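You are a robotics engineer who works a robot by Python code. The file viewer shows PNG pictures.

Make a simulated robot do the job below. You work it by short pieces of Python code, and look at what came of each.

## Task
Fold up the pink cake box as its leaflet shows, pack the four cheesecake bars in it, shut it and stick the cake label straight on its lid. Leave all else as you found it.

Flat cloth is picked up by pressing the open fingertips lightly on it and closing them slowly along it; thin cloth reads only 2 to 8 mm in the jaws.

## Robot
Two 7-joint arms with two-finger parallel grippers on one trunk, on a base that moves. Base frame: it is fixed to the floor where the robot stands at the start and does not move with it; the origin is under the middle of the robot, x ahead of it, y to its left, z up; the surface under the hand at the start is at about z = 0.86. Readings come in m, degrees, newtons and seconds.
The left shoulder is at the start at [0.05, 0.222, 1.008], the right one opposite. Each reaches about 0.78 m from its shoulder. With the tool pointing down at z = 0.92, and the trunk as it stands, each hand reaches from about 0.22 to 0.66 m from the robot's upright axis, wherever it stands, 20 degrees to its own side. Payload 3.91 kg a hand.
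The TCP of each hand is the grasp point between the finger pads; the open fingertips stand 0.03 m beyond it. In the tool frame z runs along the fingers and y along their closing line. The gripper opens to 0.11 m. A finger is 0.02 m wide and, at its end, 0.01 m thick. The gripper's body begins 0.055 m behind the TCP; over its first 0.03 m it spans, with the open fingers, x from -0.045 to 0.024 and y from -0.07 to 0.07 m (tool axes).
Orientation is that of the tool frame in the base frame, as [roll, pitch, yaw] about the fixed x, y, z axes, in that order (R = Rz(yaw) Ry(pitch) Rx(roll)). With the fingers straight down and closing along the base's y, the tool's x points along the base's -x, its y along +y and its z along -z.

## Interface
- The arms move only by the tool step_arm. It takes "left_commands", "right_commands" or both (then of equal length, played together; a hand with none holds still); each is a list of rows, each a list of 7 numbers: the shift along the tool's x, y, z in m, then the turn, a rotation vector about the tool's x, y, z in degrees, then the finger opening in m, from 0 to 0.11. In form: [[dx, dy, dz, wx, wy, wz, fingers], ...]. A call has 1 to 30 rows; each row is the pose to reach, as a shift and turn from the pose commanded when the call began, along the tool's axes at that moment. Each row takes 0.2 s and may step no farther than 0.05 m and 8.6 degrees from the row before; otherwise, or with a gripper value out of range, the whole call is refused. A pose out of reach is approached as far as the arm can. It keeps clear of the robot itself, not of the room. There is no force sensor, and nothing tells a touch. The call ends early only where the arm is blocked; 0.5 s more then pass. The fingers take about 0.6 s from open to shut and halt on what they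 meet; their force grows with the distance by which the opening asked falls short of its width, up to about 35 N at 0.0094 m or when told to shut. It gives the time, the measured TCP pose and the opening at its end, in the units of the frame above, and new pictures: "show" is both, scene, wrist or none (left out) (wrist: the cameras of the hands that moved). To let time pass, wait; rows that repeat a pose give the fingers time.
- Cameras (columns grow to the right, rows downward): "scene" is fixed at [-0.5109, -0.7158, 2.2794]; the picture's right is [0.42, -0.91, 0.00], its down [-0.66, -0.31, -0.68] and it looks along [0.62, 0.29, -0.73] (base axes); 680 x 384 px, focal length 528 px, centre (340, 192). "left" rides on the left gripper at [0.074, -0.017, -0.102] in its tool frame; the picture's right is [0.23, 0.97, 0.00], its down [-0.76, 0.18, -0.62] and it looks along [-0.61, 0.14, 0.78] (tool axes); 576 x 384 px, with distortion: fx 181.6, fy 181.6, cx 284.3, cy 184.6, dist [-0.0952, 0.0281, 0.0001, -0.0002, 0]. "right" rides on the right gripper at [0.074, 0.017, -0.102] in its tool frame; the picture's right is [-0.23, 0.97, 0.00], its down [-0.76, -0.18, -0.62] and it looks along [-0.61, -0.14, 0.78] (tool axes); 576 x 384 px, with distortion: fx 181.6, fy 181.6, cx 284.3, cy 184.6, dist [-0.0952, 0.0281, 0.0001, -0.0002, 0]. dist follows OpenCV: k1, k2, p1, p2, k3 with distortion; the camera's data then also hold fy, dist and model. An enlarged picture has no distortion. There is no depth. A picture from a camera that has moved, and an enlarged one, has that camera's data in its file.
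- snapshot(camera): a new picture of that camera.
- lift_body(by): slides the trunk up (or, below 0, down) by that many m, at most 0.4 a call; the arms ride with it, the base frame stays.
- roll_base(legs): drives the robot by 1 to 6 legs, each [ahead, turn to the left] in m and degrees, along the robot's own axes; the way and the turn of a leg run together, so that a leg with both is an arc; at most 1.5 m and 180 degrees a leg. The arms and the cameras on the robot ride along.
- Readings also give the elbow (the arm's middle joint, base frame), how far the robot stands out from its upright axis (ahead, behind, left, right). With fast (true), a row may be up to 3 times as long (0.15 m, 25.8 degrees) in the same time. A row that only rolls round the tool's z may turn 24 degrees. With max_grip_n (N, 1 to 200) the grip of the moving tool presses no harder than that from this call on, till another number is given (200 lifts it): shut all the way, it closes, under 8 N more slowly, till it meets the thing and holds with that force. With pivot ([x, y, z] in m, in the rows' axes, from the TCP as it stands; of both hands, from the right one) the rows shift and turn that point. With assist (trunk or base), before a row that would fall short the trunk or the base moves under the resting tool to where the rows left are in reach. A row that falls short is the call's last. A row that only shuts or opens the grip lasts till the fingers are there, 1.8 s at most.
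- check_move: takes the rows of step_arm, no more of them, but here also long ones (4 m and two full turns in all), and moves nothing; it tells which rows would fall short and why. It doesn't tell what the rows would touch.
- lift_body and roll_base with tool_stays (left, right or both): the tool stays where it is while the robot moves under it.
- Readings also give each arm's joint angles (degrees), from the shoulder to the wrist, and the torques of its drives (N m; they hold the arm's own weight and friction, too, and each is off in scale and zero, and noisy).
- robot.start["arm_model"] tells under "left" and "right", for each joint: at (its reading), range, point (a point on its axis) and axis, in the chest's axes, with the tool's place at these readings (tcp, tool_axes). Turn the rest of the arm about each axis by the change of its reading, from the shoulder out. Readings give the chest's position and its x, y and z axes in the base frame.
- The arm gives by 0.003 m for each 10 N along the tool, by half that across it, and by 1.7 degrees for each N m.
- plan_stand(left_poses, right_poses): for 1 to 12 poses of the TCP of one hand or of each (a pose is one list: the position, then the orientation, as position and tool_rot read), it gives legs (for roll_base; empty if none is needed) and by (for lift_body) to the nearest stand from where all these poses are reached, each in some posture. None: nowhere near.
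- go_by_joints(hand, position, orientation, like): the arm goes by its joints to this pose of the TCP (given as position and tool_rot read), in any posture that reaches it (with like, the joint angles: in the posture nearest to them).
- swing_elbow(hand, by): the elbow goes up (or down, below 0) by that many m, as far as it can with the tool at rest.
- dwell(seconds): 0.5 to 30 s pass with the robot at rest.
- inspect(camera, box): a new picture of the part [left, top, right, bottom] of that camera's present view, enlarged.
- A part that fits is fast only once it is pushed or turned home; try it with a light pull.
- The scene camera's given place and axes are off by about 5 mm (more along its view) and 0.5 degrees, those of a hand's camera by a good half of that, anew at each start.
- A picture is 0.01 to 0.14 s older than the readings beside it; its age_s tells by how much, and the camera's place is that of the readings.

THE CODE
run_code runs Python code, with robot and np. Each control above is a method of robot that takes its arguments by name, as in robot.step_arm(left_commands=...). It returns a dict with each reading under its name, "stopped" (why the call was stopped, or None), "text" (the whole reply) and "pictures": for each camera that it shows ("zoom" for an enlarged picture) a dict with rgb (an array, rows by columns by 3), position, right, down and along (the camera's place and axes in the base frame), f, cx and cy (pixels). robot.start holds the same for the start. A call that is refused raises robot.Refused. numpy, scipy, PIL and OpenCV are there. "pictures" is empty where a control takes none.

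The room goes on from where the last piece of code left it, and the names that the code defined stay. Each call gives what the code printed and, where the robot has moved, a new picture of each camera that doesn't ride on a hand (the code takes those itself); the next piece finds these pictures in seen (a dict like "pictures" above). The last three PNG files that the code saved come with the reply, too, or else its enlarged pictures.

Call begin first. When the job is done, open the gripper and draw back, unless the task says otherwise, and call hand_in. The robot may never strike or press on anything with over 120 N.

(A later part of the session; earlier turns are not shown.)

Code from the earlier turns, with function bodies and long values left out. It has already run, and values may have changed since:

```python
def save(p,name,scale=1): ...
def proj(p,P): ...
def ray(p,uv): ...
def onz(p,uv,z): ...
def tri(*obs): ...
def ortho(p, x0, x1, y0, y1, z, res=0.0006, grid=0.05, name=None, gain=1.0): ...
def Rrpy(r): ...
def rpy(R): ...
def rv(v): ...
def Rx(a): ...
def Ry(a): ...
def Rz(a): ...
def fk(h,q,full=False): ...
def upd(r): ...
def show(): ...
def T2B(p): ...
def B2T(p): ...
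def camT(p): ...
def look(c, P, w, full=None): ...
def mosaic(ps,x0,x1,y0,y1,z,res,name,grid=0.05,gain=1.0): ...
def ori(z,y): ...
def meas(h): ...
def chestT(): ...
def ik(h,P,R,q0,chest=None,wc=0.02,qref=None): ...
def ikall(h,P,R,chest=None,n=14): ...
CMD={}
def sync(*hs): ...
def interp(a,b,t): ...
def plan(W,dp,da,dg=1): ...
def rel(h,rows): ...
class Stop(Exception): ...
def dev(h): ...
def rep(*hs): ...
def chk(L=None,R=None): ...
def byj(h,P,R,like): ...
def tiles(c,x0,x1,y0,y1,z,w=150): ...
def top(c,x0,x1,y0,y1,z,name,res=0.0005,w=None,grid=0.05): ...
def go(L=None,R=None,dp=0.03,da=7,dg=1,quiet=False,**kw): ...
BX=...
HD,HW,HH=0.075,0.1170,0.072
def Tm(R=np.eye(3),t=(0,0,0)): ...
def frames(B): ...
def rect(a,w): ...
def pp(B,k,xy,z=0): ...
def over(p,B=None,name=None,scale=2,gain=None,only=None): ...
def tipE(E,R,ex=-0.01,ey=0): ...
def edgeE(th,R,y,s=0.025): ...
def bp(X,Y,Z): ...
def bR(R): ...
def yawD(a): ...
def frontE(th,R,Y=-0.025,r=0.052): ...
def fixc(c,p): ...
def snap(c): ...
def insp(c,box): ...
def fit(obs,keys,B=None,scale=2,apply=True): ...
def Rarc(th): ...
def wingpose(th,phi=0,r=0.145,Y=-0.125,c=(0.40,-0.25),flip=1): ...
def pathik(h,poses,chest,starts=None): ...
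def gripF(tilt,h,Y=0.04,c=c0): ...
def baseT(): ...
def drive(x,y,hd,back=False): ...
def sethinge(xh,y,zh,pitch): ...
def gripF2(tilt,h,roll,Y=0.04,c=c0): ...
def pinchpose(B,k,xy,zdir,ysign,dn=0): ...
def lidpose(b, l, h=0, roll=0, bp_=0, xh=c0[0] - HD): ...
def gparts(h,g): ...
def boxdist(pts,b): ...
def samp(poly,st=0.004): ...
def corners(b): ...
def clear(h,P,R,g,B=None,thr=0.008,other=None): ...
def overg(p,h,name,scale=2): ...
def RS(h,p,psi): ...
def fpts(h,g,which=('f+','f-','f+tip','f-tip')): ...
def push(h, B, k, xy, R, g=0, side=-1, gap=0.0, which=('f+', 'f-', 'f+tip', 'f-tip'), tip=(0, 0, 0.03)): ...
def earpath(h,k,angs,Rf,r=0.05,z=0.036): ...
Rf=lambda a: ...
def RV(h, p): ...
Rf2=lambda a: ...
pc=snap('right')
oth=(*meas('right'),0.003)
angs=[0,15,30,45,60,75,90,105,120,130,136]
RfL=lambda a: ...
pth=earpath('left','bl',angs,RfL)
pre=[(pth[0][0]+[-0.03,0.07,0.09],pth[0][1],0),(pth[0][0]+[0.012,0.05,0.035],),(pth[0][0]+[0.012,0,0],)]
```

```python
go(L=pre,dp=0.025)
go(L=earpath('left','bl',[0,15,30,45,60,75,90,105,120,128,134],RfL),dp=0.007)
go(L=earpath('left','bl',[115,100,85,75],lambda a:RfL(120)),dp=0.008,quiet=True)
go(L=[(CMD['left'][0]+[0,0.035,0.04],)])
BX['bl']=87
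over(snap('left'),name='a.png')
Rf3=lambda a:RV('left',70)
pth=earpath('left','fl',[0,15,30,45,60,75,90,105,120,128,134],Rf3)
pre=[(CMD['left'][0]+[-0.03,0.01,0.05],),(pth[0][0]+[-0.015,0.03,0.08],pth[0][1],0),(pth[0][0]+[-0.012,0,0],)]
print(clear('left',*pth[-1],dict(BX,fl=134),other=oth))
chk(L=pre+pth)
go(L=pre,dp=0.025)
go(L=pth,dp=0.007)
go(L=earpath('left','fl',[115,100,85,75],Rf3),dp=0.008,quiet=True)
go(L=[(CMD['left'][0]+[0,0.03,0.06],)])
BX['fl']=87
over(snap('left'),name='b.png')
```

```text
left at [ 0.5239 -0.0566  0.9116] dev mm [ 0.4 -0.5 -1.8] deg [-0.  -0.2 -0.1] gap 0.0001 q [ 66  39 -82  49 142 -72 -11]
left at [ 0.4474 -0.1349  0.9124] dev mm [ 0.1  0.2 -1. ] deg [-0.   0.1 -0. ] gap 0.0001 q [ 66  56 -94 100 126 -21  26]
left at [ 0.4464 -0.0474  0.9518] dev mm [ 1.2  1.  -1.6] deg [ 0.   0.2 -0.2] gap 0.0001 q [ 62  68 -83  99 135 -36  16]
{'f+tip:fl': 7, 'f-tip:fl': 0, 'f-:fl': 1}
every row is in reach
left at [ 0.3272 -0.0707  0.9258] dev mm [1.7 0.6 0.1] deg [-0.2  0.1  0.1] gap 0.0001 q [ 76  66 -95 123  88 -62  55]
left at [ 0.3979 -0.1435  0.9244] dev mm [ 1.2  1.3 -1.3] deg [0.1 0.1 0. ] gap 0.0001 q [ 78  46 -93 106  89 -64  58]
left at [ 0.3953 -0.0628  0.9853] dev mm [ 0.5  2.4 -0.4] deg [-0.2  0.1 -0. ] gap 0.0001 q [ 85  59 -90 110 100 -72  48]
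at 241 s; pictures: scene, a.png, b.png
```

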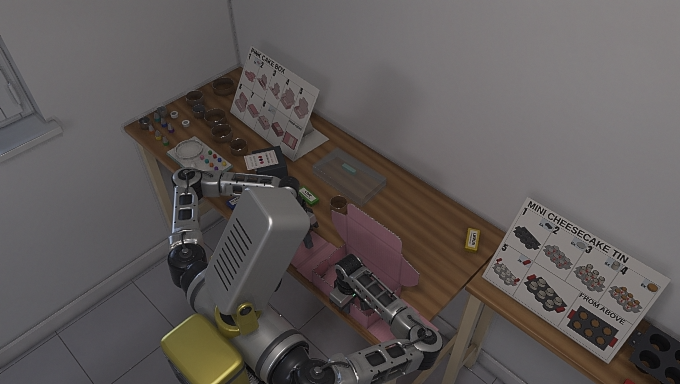

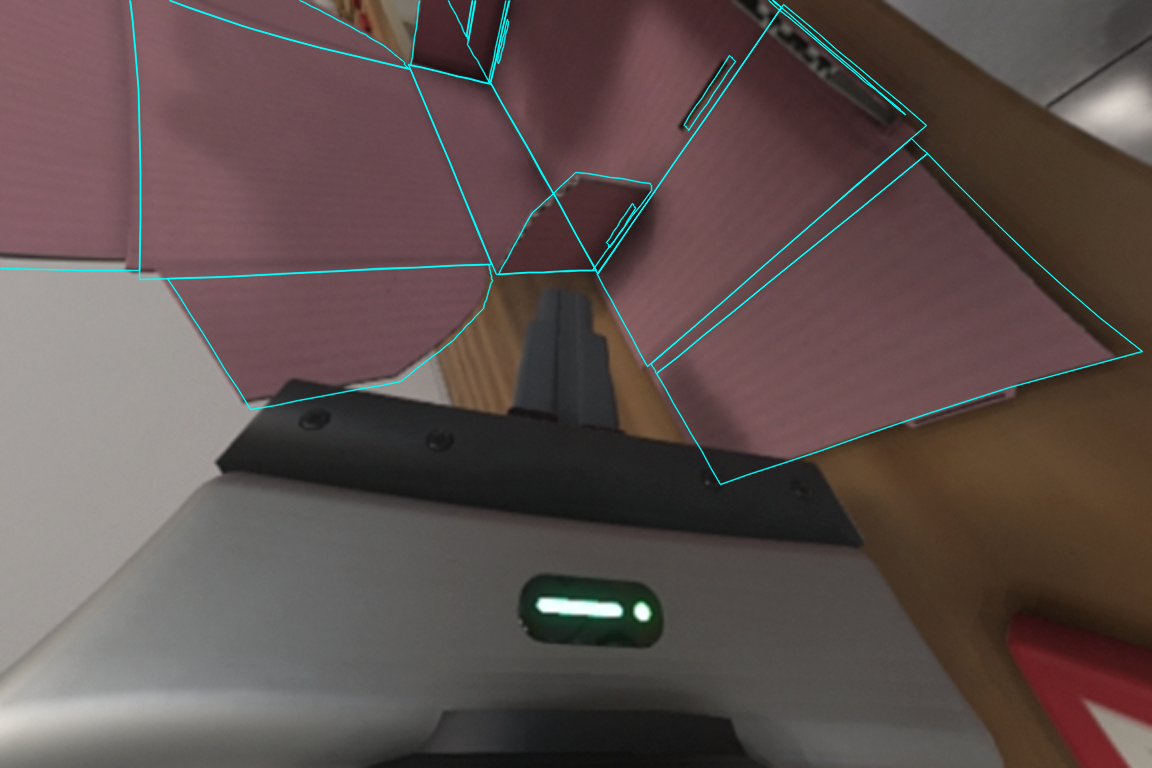

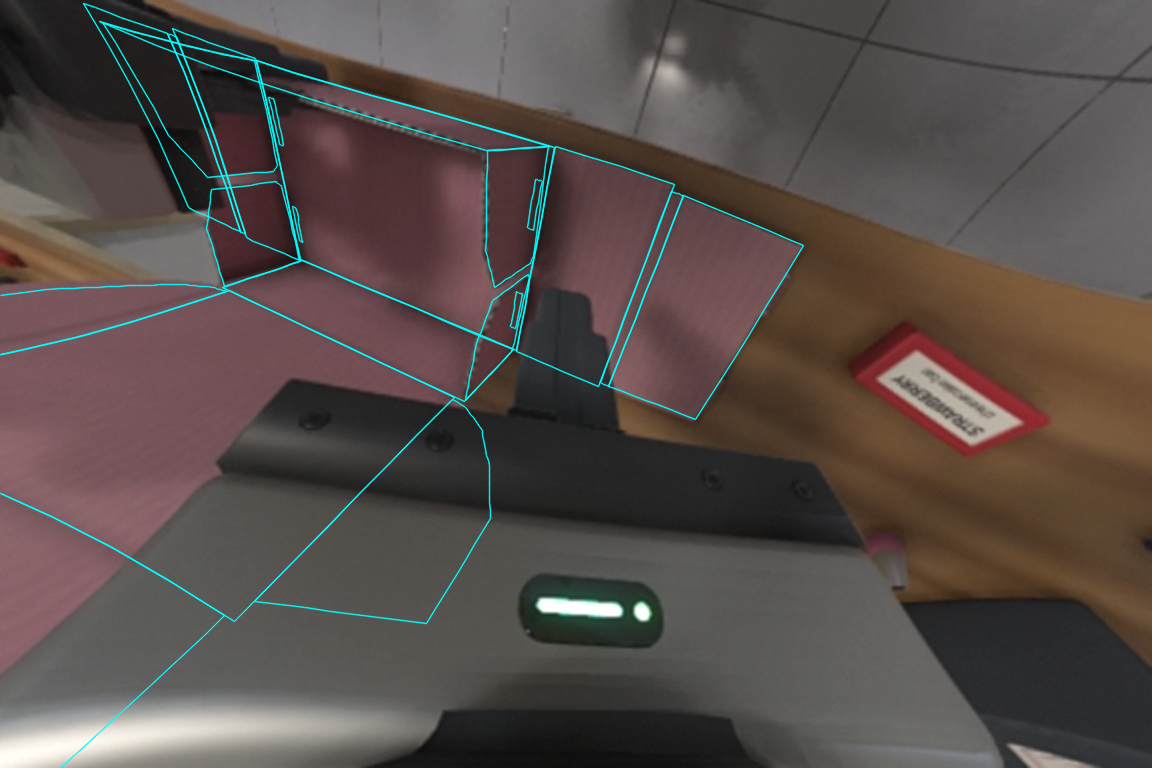

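```python
def gripR(tilt,h,roll,dy=0,Y=-0.04):
    Rr=Rx(roll)@Ry(-tilt);return bp(-HD,dy,0.001+h)+Rr@[0,Y,0.05],Rr@yawD(-90)
go(L=[([0.435,0.06,0.99],RV('left',36))],quiet=True)
go(R=[gripR(3,0.012,0,0),gripR(12,0.042,7,-0.02)],dp=0.006,da=2)
B1=dict(BX,y=BX['y']-0.02,z=0.8615+0.034,pitch=6,roll=7,f=84,b=86)
pa=snap('left');over(pa,B1,name='a.png');pb=look('scene',[0.45,-0.2,0.93],180);over(pb,B1,name='b.png')
```

```text
right at [ 0.3406 -0.3114  0.9475] dev mm [ 1.  -0.2  0.8] deg [ 0.1  0.2 -0.2] gap 0.0025 q [ 72  32 -87 122  62 -86   1]
at 245 s; pictures: scene, a.png, b.png
```

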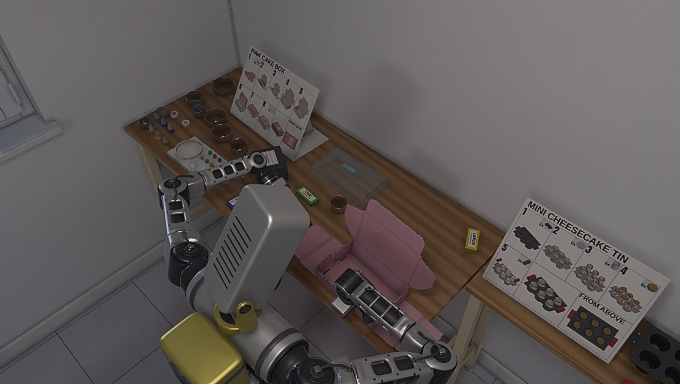

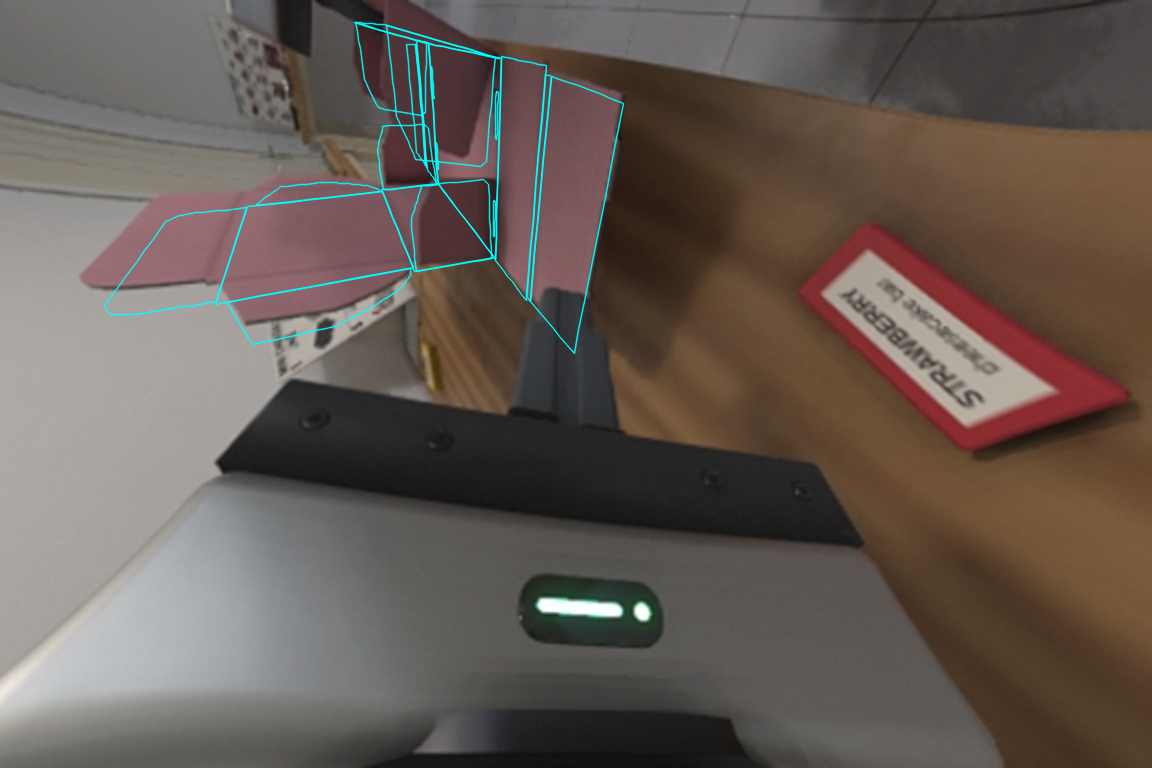

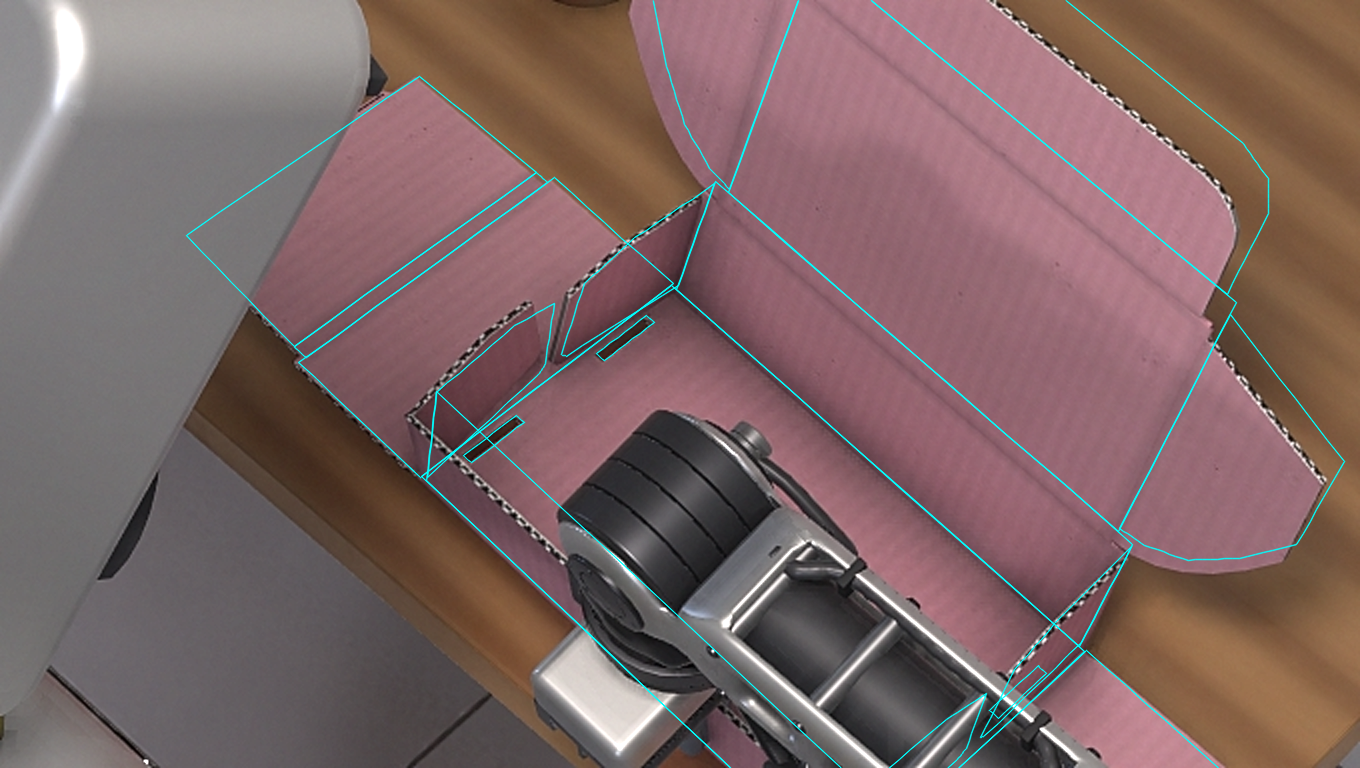

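```python
R36=RV('left',36)
def tip(P,R): return np.array(P)-0.03*R[:,2]
w1=(tip([0.43,0.025,0.905],R36),R36,0);w2=(tip([0.43,-0.03,0.884],R36),R36,0)
for t in np.linspace(0,1,5): print(clear('left',w1[0]*(1-t)+w2[0]*t,R36,0,B1))
go(L=[(w1[0]+[0,0.01,0.04],),w1,w2],dp=0.012)
def sidepath(h,angs,Rf,r=0.04,B=None):
    n=h[0];return [push(h,dict(B or BX,**{'s'+n:a}),'i'+n,(r,0.0),Rf(a)) for a in angs]
pth=sidepath('left',[22,30,40,50],lambda a:R36)
print([w[0] for w in pth],w2[0])
go(L=[pth[0]],R=[gripR(0,0,0,0)],dp=0.005,da=2)
over(snap('left'),dict(BX,sl=22),name='a.png')
```

```text
{}
{}
{}
{'f-:il': 2}
{'f-:il': -2}
left at [ 0.4309 -0.0051  0.9007] dev mm [ 0.9  0.7 -0.9] deg [ 0.   0.1 -0. ] gap 0.0001 q [ 61  61 -83  78 139 -63  -8]
[array([0.425 , 0.0165, 0.8998]), array([0.425 , 0.0102, 0.9203]), array([ 0.425 , -0.0019,  0.9434]), array([ 0.425 , -0.0183,  0.9633])] [ 0.43   -0.0057  0.9016]
left at [0.4263 0.0159 0.8978] dev mm [ 1.3 -0.6 -2. ] deg [ 0.   0.  -0.1] gap 0.0001 q [ 60  62 -82  76 140 -66 -11]
right at [ 0.3514 -0.285   0.9113] dev mm [1.4 0.5 0.3] deg [ 0.   0.1 -0.2] gap 0.0025 q [ 71  21 -88 105  72 -90  -6]
at 251 s; pictures: scene, a.png
```

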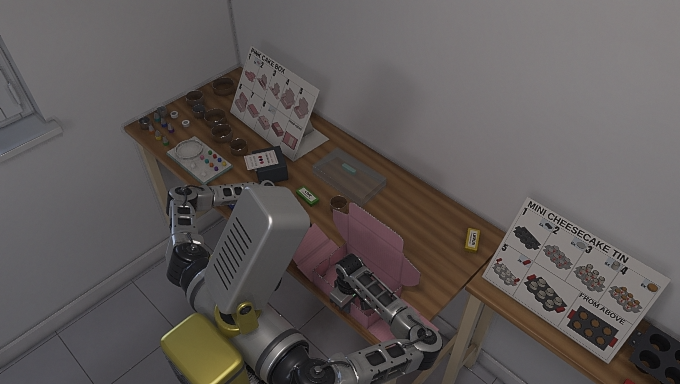

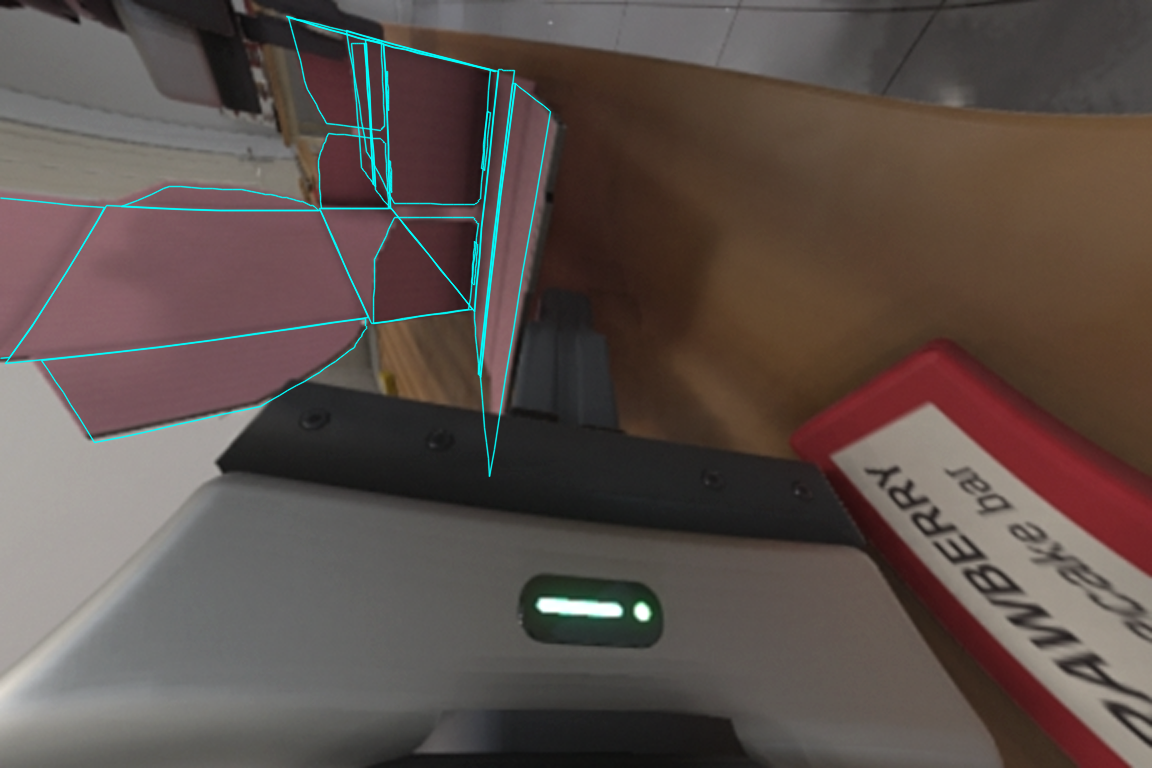

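```python
go(R=[(None,None,0.04)],dg=0.015,quiet=True)
go(R=[(bp(-HD,-0.04,0.12),),(bp(-0.005,-0.02,0.12),None,0.06),(bp(-0.005,-0.02,0.04),),(bp(0.022,-0.02,0.04),)],dp=0.015,quiet=True)
go(R=[(bp(0.022,-0.02,0.027),)],dp=0.004)
BX['b']=86
go(L=pth[1:],dp=0.008)
over(snap('left'),dict(BX,sl=48),name='a.png');over(snap('right'),dict(BX,sl=48),name='c.png');over(look('scene',[0.45,-0.2,0.93],180),dict(BX,sl=48),name='b.png')
```

```text
right at [ 0.4492 -0.2633  0.893 ] dev mm [2.2 2.2 6. ] deg [ 0.1 -0.  -0.2] gap 0.0595 q [ 72  11 -87  76  74 -85 -24]
left at [ 0.425  -0.0175  0.9631] dev mm [-0.   0.8 -0.2] deg [ 0.   0.  -0.1] gap 0.0001 q [ 65  65 -80  87 136 -64   2]
at 260 s; pictures: scene, a.png, c.png, b.png
```

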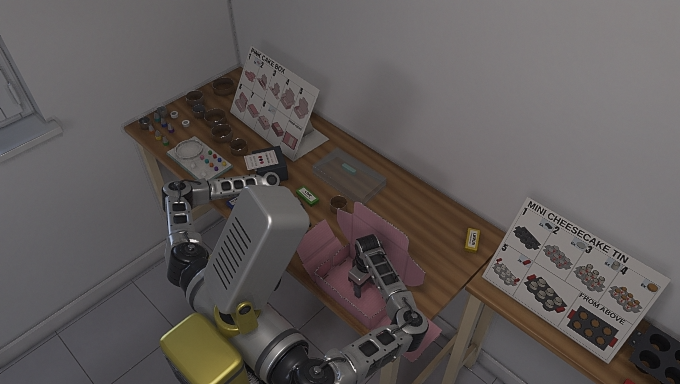

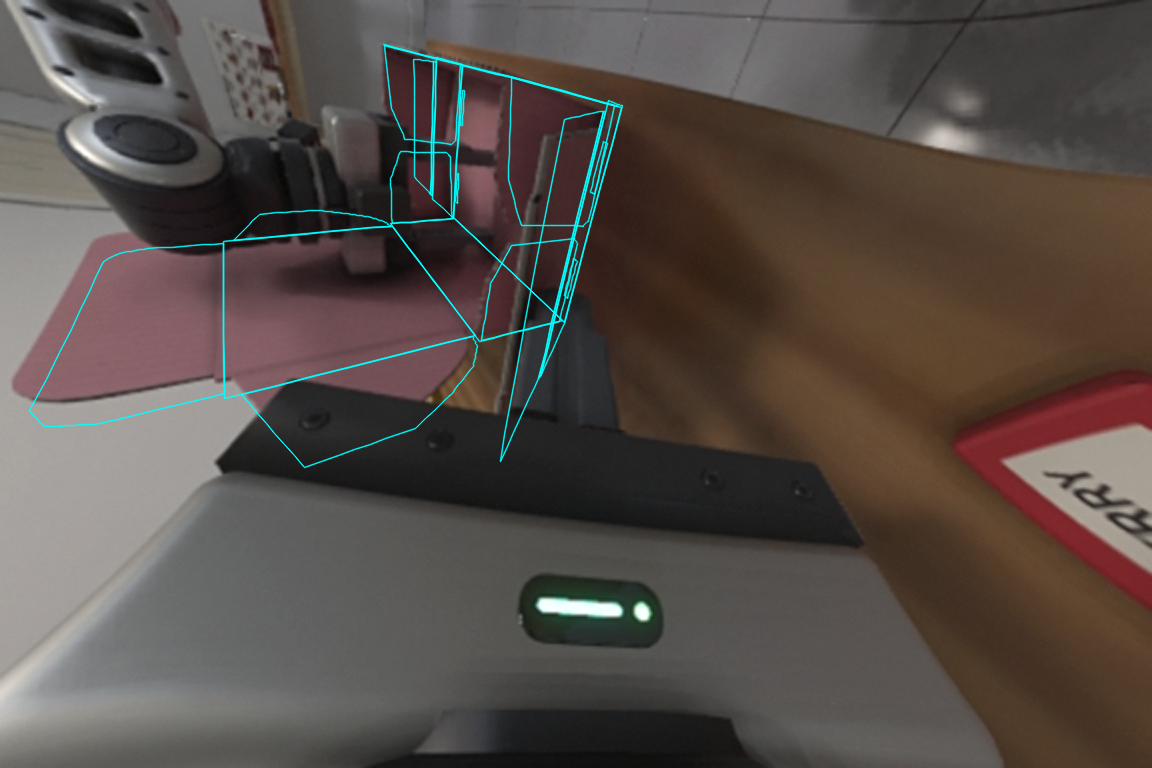

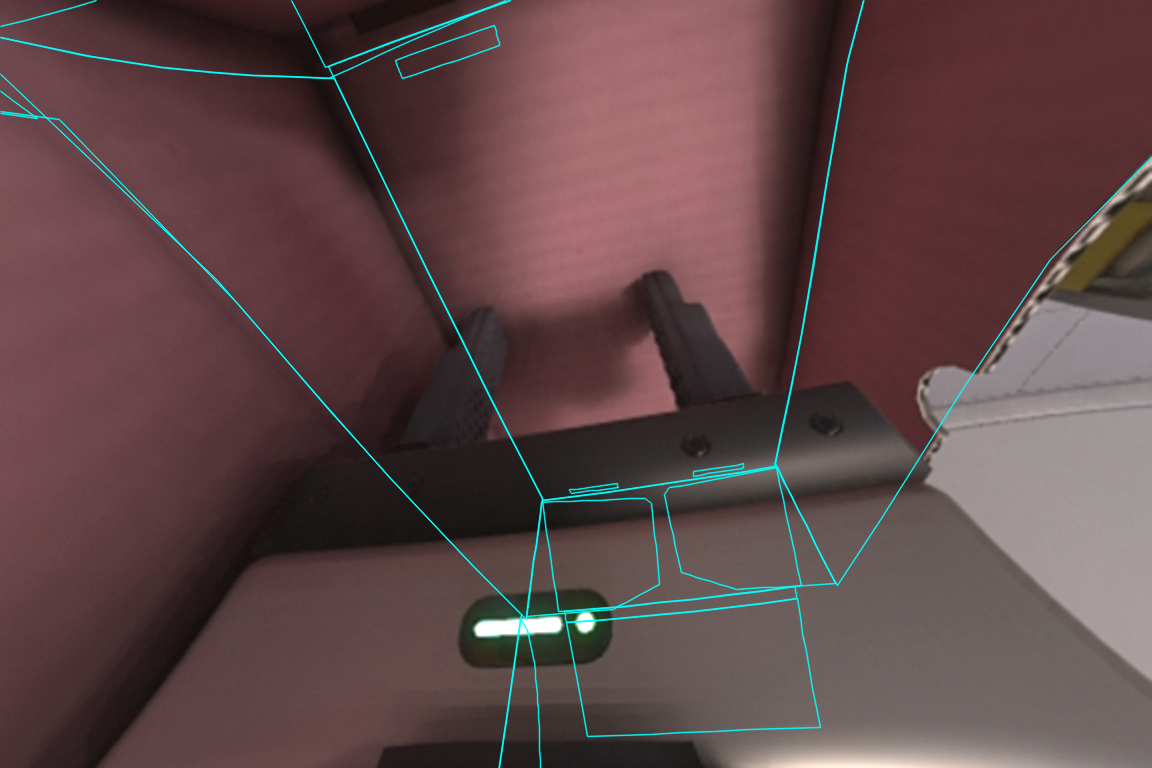

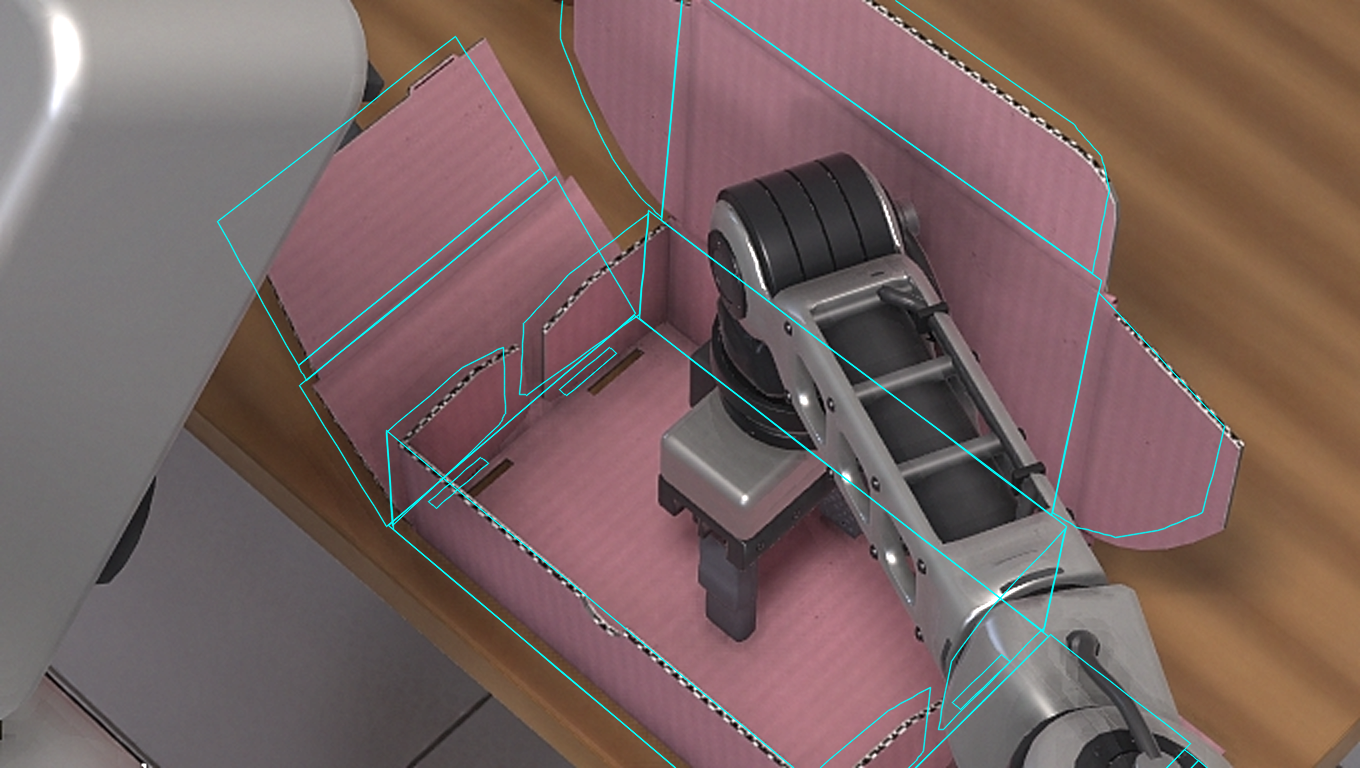

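```python
pb=look('scene',[0.45,-0.2,0.93],180);pa=snap('left');pc=snap('right')
BX['sl']=45
fit([(pb,'base',(0.055,0.111),(641,352)),(pb,'base',(0.024,0.111),(591,392)),(pb,'base',(-0.024,0.111),(511,462)),(pb,'wr',(0.0635,0.117),(1243,443)),(pb,'il',(0.0705,-0.069),(486,39)),(pb,'sl',(0.0725,-0.076),(573,177)),(pb,'f',(0.072,-0.114),(403,441)),(pb,'f',(0.072,0.011),(620,632)),(pb,'bl',(0.071,-0.055),(543,328)),(pb,'fl',(0.071,0.055),(518,347)),(pc,'base',(0.055,-0.111),(355,22)),(pa,'lid',(0.1465,0.1065),(216,380)),(pa,'il',(0.0705,0.069),(546,137))],['x','y','yaw','b','f','sl','tl','bl','fl'])
over(pa,name='a.png');over(pb,name='b.png')
```

```text
{'x': 0.4317, 'y': -0.256, 'yaw': -0.1688, 'b': 88.6671, 'f': 83.9096, 'sl': 40.988, 'tl': 12.2713, 'bl': 83.5681, 'fl': 85.2574} resid [-0.  2.  0.  4.  2.  2.  0.  4. -2.  2.  1.  5. -0.  6.  6.  1. -1.  1.  0. -0.  4.  8.  5.  2. -2.  6.]
at 260 s; pictures: a.png, b.png
```

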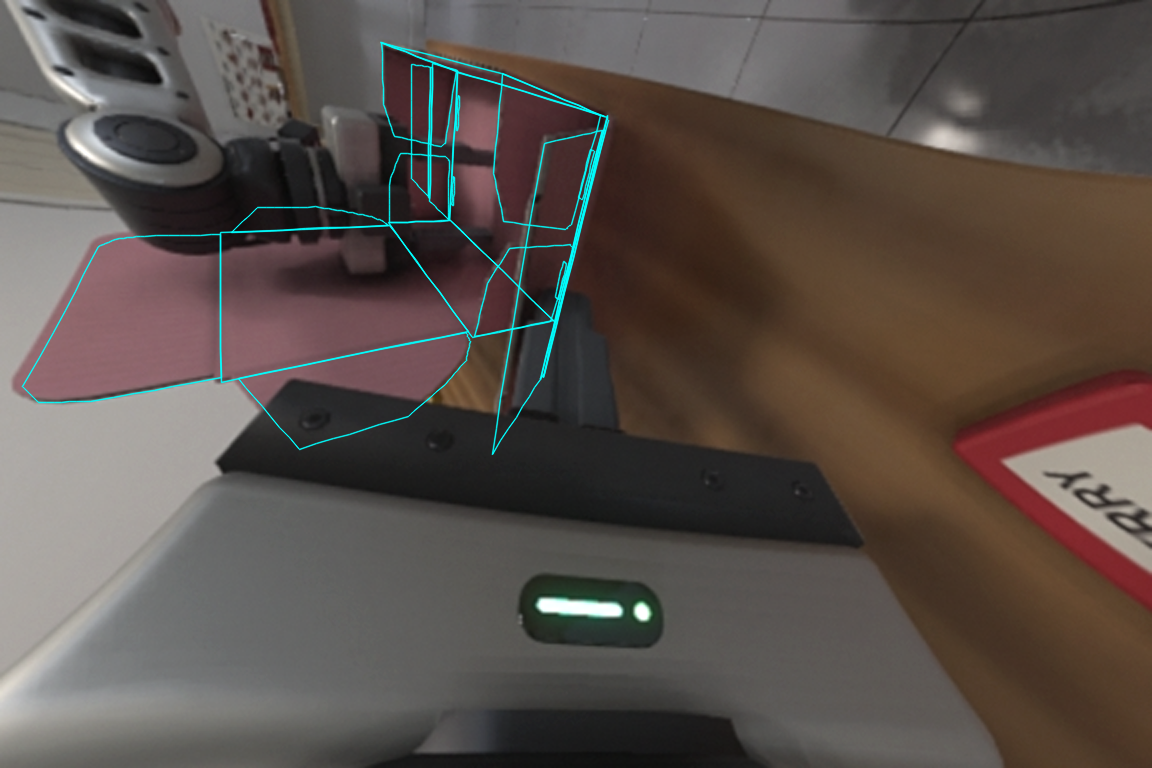

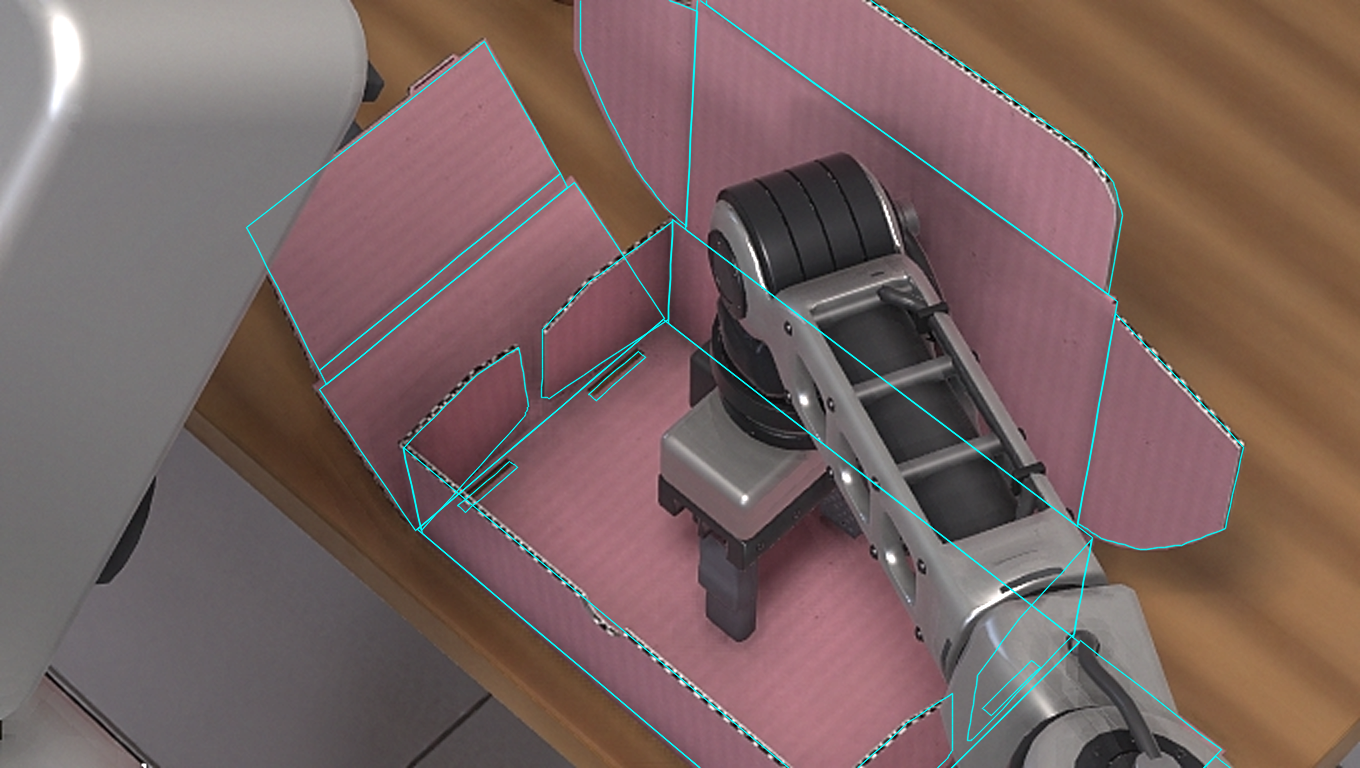

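```python
BX.update(x=0.4315,y=-0.2552,yaw=-0.1)
P,R=CMD['right'];tp=P+0.03*R[:,2];R2=Rx(8)@R
go(R=[(tp+[0,0,0.0012]-0.03*R2[:,2],R2)],da=2)
oth=(*meas('right'),0.06)
def rollpath(h,sts,X=0.0,r=0.04):
    n=h[0];out=[]
    for s_,ph in sts:
        B=dict(BX,**{'s'+n:s_,'t'+n:ph/2,'i'+n:ph/2});p=max(32,ph/2);R=bR(RV(h,p))
        # upper finger: which side of the tool is up / inward
        sg=-1 if h=='left' else 1;up=('f+','f+tip') if sg>0 else('f-','f-tip');lo=('f-','f-tip') if sg>0 else('f+','f+tip')
        s=1 if h=='left' else -1
        def pose(g): return push(h,B,'i'+n,(r,-s*X),R,g,which=up,tip=(0,sg*g/2,0.03))
        g=0
        if s_>=89 and ph>20:
            M=frames(B)['s'+n]
            for it in range(8):
                P=pose(g)[0];e=P+R@[0,-sg*g/2,0.03];d=(e-M[:3,3])@M[:3,2]+0.0025
                g=float(np.clip(g+d/np.sin(np.radians(p)),0,0.11))
        out.append((pose(g),B))
    return out
rp=rollpath('left',[(45,12),(55,12),(65,12),(75,12),(85,12),(90,15),(90,30),(90,45),(90,60),(90,75),(90,90),(90,105),(90,120),(90,135),(90,150),(90,165),(90,175),(90,180)])
for w,B in rp: print(B['sl'],B['tl']*2,w[0],round(w[2],4),clear('left',*w,B,other=oth,thr=0.004),clear('right',*oth,B,thr=0.006))
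chk(L=[w for w,B in rp])
```

```text
right at [ 0.4491 -0.2684  0.8933] dev mm [2.1 1.3 5.4] deg [-0.4 -0.1 -0.3] gap 0.0595 q [ 70  16 -84  80  75 -80 -26]
45 12.0 [ 0.4319 -0.0259  0.9618] 0 {'f-tip:il': 0} {'f+tip:base': -1, 'f-tip:base': 0, 'body:lid': 2, 'f+tip:table': 2, 'f-tip:table': 2}
55 12.0 [ 0.4319 -0.0428  0.976 ] 0 {'f-tip:il': 1} {'f+tip:base': -1, 'f-tip:base': 0, 'body:lid': 2, 'f+tip:table': 2, 'f-tip:table': 2}
65 12.0 [ 0.4318 -0.0621  0.9869] 0 {'f-tip:il': 0} {'f+tip:base': -1, 'f-tip:base': 0, 'body:lid': 2, 'f+tip:table': 2, 'f-tip:table': 2}
75 12.0 [ 0.4318 -0.0833  0.9941] 0 {'f-tip:il': 0} {'f+tip:base': -1, 'f-tip:base': 0, 'body:lid': 2, 'f+tip:table': 2, 'f-tip:table': 2}
85 12.0 [ 0.4318 -0.1055  0.9972] 0 {'f-tip:il': 1} {'f+tip:base': -1, 'f-tip:base': 0, 'body:lid': 2, 'f+tip:table': 2, 'f-tip:table': 2}
90 15.0 [ 0.4317 -0.1196  0.9969] 0 {'f+tip:il': 3, 'f-tip:il': 1} {'f+tip:base': -1, 'f-tip:base': 0, 'body:lid': 2, 'f+tip:table': 2, 'f-tip:table': 2}
90 30.0 [ 0.4317 -0.1216  0.9742] 0.0429 {'f+tip:sl': 4, 'f+tip:tl': 3, 'f+tip:il': 3, 'f-tip:il': 0} {'f+tip:base': -1, 'f-tip:base': 0, 'body:lid': 2, 'f+tip:table': 2, 'f-tip:table': 2}
90 45.0 [ 0.4317 -0.1265  0.9599] 0.0613 {'f+tip:fl': -2, 'f+tip:bl': -3, 'f+tip:sl': 1, 'f-tip:il': 0} {'f+tip:base': -1, 'f-tip:base': 0, 'body:lid': 2, 'f+tip:table': 2, 'f-tip:table': 2}
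90 60.0 [ 0.4317 -0.1303  0.9454] 0.0755 {'f+tip:fl': -2, 'f+tip:bl': -3, 'f+tip:sl': 1, 'f-tip:il': 0} {'f+tip:base': -1, 'f-tip:base': 0, 'body:lid': 2, 'f+tip:table': 2, 'f-tip:table': 2}
90 75.0 [ 0.4317 -0.1345  0.9404] 0.0741 {'f+tip:fl': -1, 'f+tip:bl': -3, 'f+tip:sl': 1, 'f-tip:il': 0} {'f+tip:base': -1, 'f-tip:base': 0, 'body:lid': 2, 'f+tip:table': 2, 'f-tip:table': 2}
90 90.0 [ 0.4317 -0.1383  0.938 ] 0.0673 {'f+tip:fl': -2, 'f+tip:bl': -3, 'f+tip:sl': 1, 'f-tip:il': 0} {'f+tip:base': -1, 'f-tip:base': 0, 'body:lid': 2, 'f+tip:table': 2, 'f-tip:table': 2}
90 105.0 [ 0.4317 -0.1411  0.9352] 0.0595 {'f+tip:fl': -2, 'f+tip:bl': -3, 'f+tip:sl': 1, 'f-tip:il': 0} {'f+tip:base': -1, 'f-tip:base': 0, 'body:lid': 2, 'f+tip:table': 2, 'f-tip:table': 2}
90 120.0 [ 0.4317 -0.1428  0.9321] 0.051 {'f+tip:fl': -1, 'f+tip:bl': -3, 'f+tip:sl': 1, 'f-tip:il': 0} {'f+tip:base': -1, 'f-tip:base': 0, 'body:lid': 2, 'f+tip:table': 2, 'f-tip:table': 2}
90 135.0 [ 0.4317 -0.1435  0.9293] 0.0417 {'f+tip:fl': -1, 'f+tip:bl': -3, 'f+tip:sl': 1, 'f-tip:il': 0} {'f+tip:base': -1, 'f-tip:base': 0, 'body:lid': 2, 'f+tip:table': 2, 'f-tip:table': 2}
90 150.0 [ 0.4317 -0.1433  0.9268] 0.0318 {'f+tip:fl': -2, 'f+tip:bl': -3, 'f+:bl': 3, 'f+tip:sl': 1, 'f-tip:il': 0} {'f+tip:base': -1, 'f-tip:base': 0, 'body:lid': 2, 'f+tip:table': 2, 'f-tip:table': 2}
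90 165.0 [ 0.4317 -0.1425  0.925 ] 0.0216 {'f+tip:fl': -2, 'f+:fl': 2, 'f+tip:bl': -4, 'f+:bl': 0, 'f+tip:sl': 1, 'f-tip:il': 0, 'f-:il': 4} {'f+tip:base': -1, 'f-tip:base': 0, 'body:lid': 2, 'f+tip:table': 2, 'f-tip:table': 2}
90 175.0 [ 0.4317 -0.1417  0.9242] 0.0147 {'f+tip:fl': -2, 'f+:fl': -1, 'f+tip:bl': -4, 'f+:bl': -1, 'f+tip:sl': 1, 'f+:sl': 2, 'f+:tl': 3, 'f-:tl': 2, 'f-tip:il': 0, 'f-:il': 1} {'f+tip:base': -1, 'f-tip:base': 0, 'body:lid': 2, 'f+tip:table': 2, 'f-tip:table': 2}
90 180.0 [ 0.4317 -0.1413  0.924 ] 0.0112 {'f+tip:fl': -2, 'f+:fl': -2, 'f+tip:bl': -4, 'f+:bl': -1, 'f+tip:sl': 1, 'f+:sl': 1, 'f+:tl': 1, 'f-:tl': 0, 'f-tip:il': 0, 'f-:il': 0} {'f+tip:base': -1, 'f-tip:base': 0, 'body:lid': 2, 'f+tip:table': 2, 'f-tip:table': 2}
every row is in reach
at 261 s; pictures: scene
```

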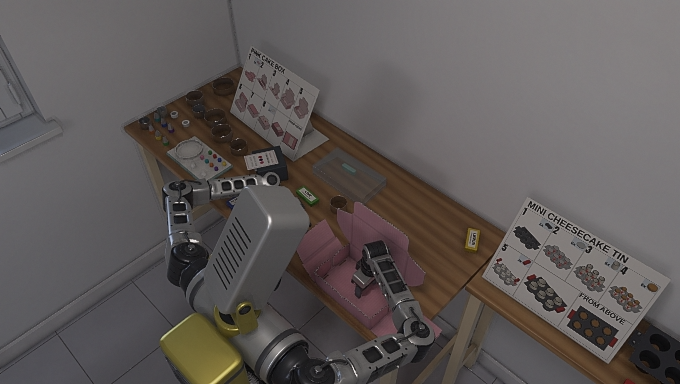

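```python
go(L=[w for w,B in rp[:6]],dp=0.007);rep('right')
B=dict(rp[5][1],fl=90,bl=90)
over(snap('left'),B,name='a.png');over(look('scene',[0.45,-0.17,0.93],120),B,name='b.png')
```

```text
left at [ 0.4317 -0.1191  0.9945] dev mm [-0.1  0.6 -2.4] deg [ 0.2 -0.   0.1] gap 0.0001 q [ 71  57 -84  95 135 -54  14]
right at [ 0.4491 -0.2684  0.8932] dev mm [2.1 1.3 5.3] deg [-0.4 -0.1 -0.3] gap 0.0595 q [ 70  16 -84  80  75 -80 -26]
at 265 s; pictures: scene, a.png, b.png
```

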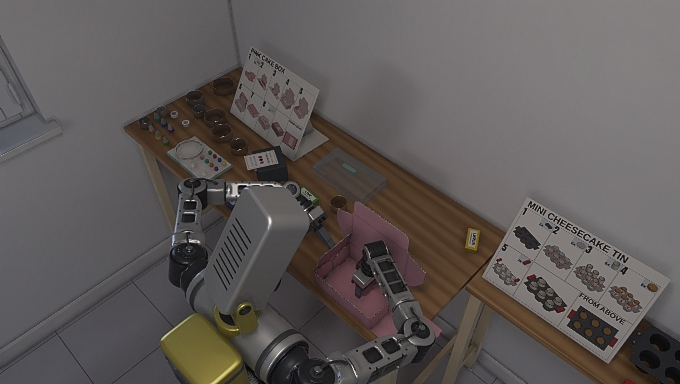

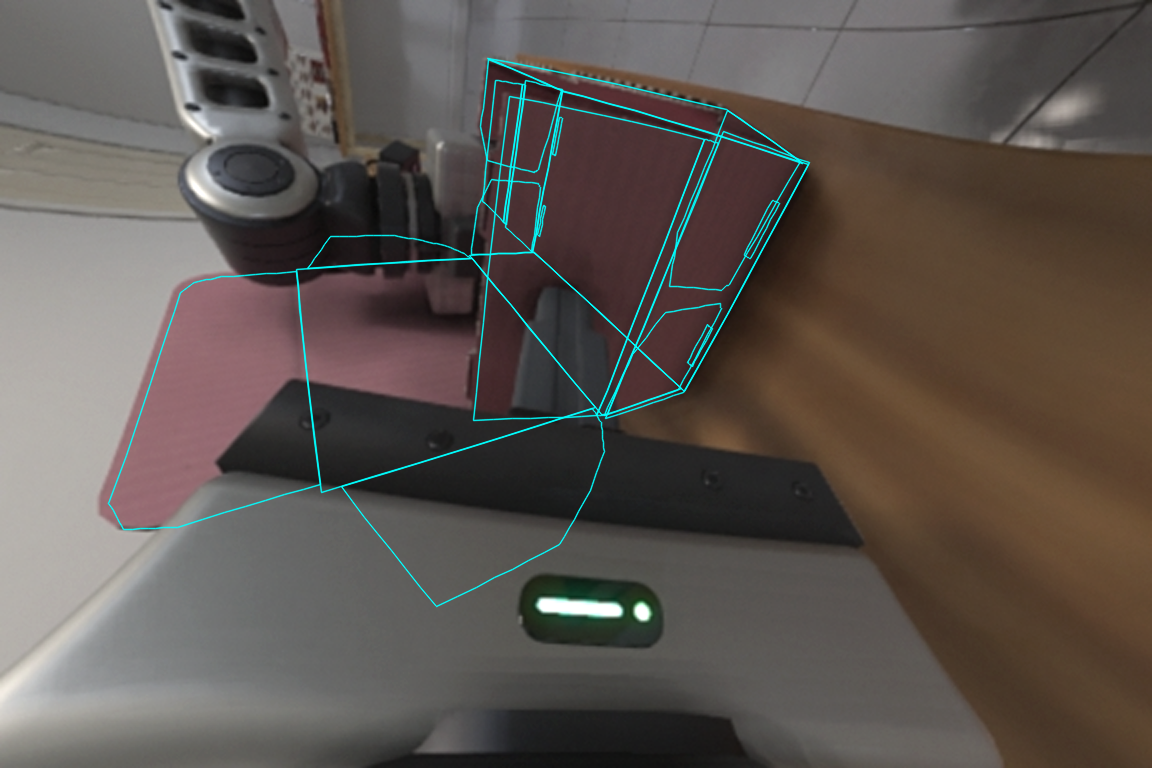

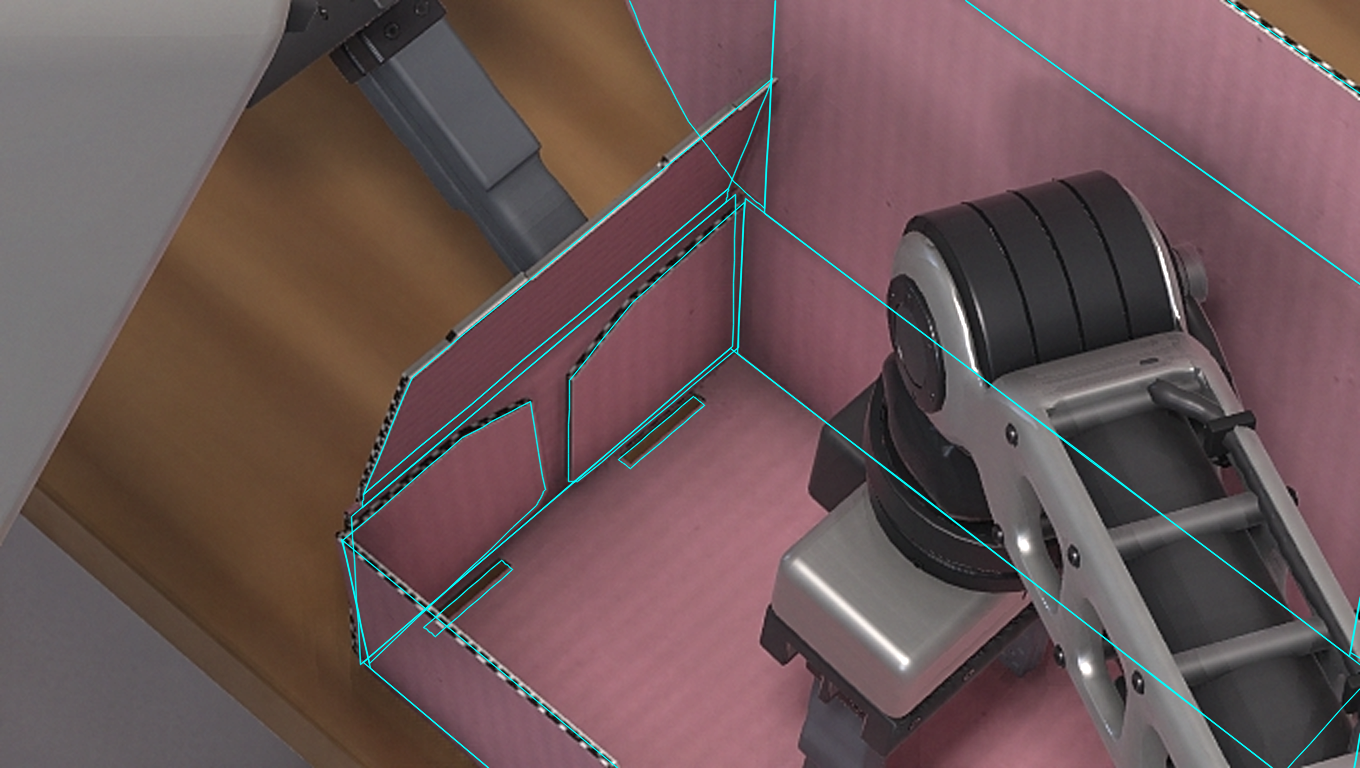

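```python
BX.update(fl=90,bl=90)
go(L=[w for w,B in rp[6:13]],dp=0.005,da=3,dg=0.008);rep('right')
B=dict(rp[12][1],fl=90,bl=90)
over(snap('left'),B,name='a.png');over(look('scene',[0.45,-0.17,0.93],120),B,name='b.png')
```

```text
left at [ 0.4322 -0.1423  0.9317] dev mm [ 0.5  0.4 -0.4] deg [-0.1 -0.3  0. ] gap 0.0508 q [  83   46 -100   97  105  -53   42]
right at [ 0.4491 -0.2683  0.8932] dev mm [2.1 1.4 5.3] deg [-0.4 -0.1 -0.3] gap 0.0595 q [ 70  16 -84  80  75 -80 -26]
at 271 s; pictures: scene, a.png, b.png
```

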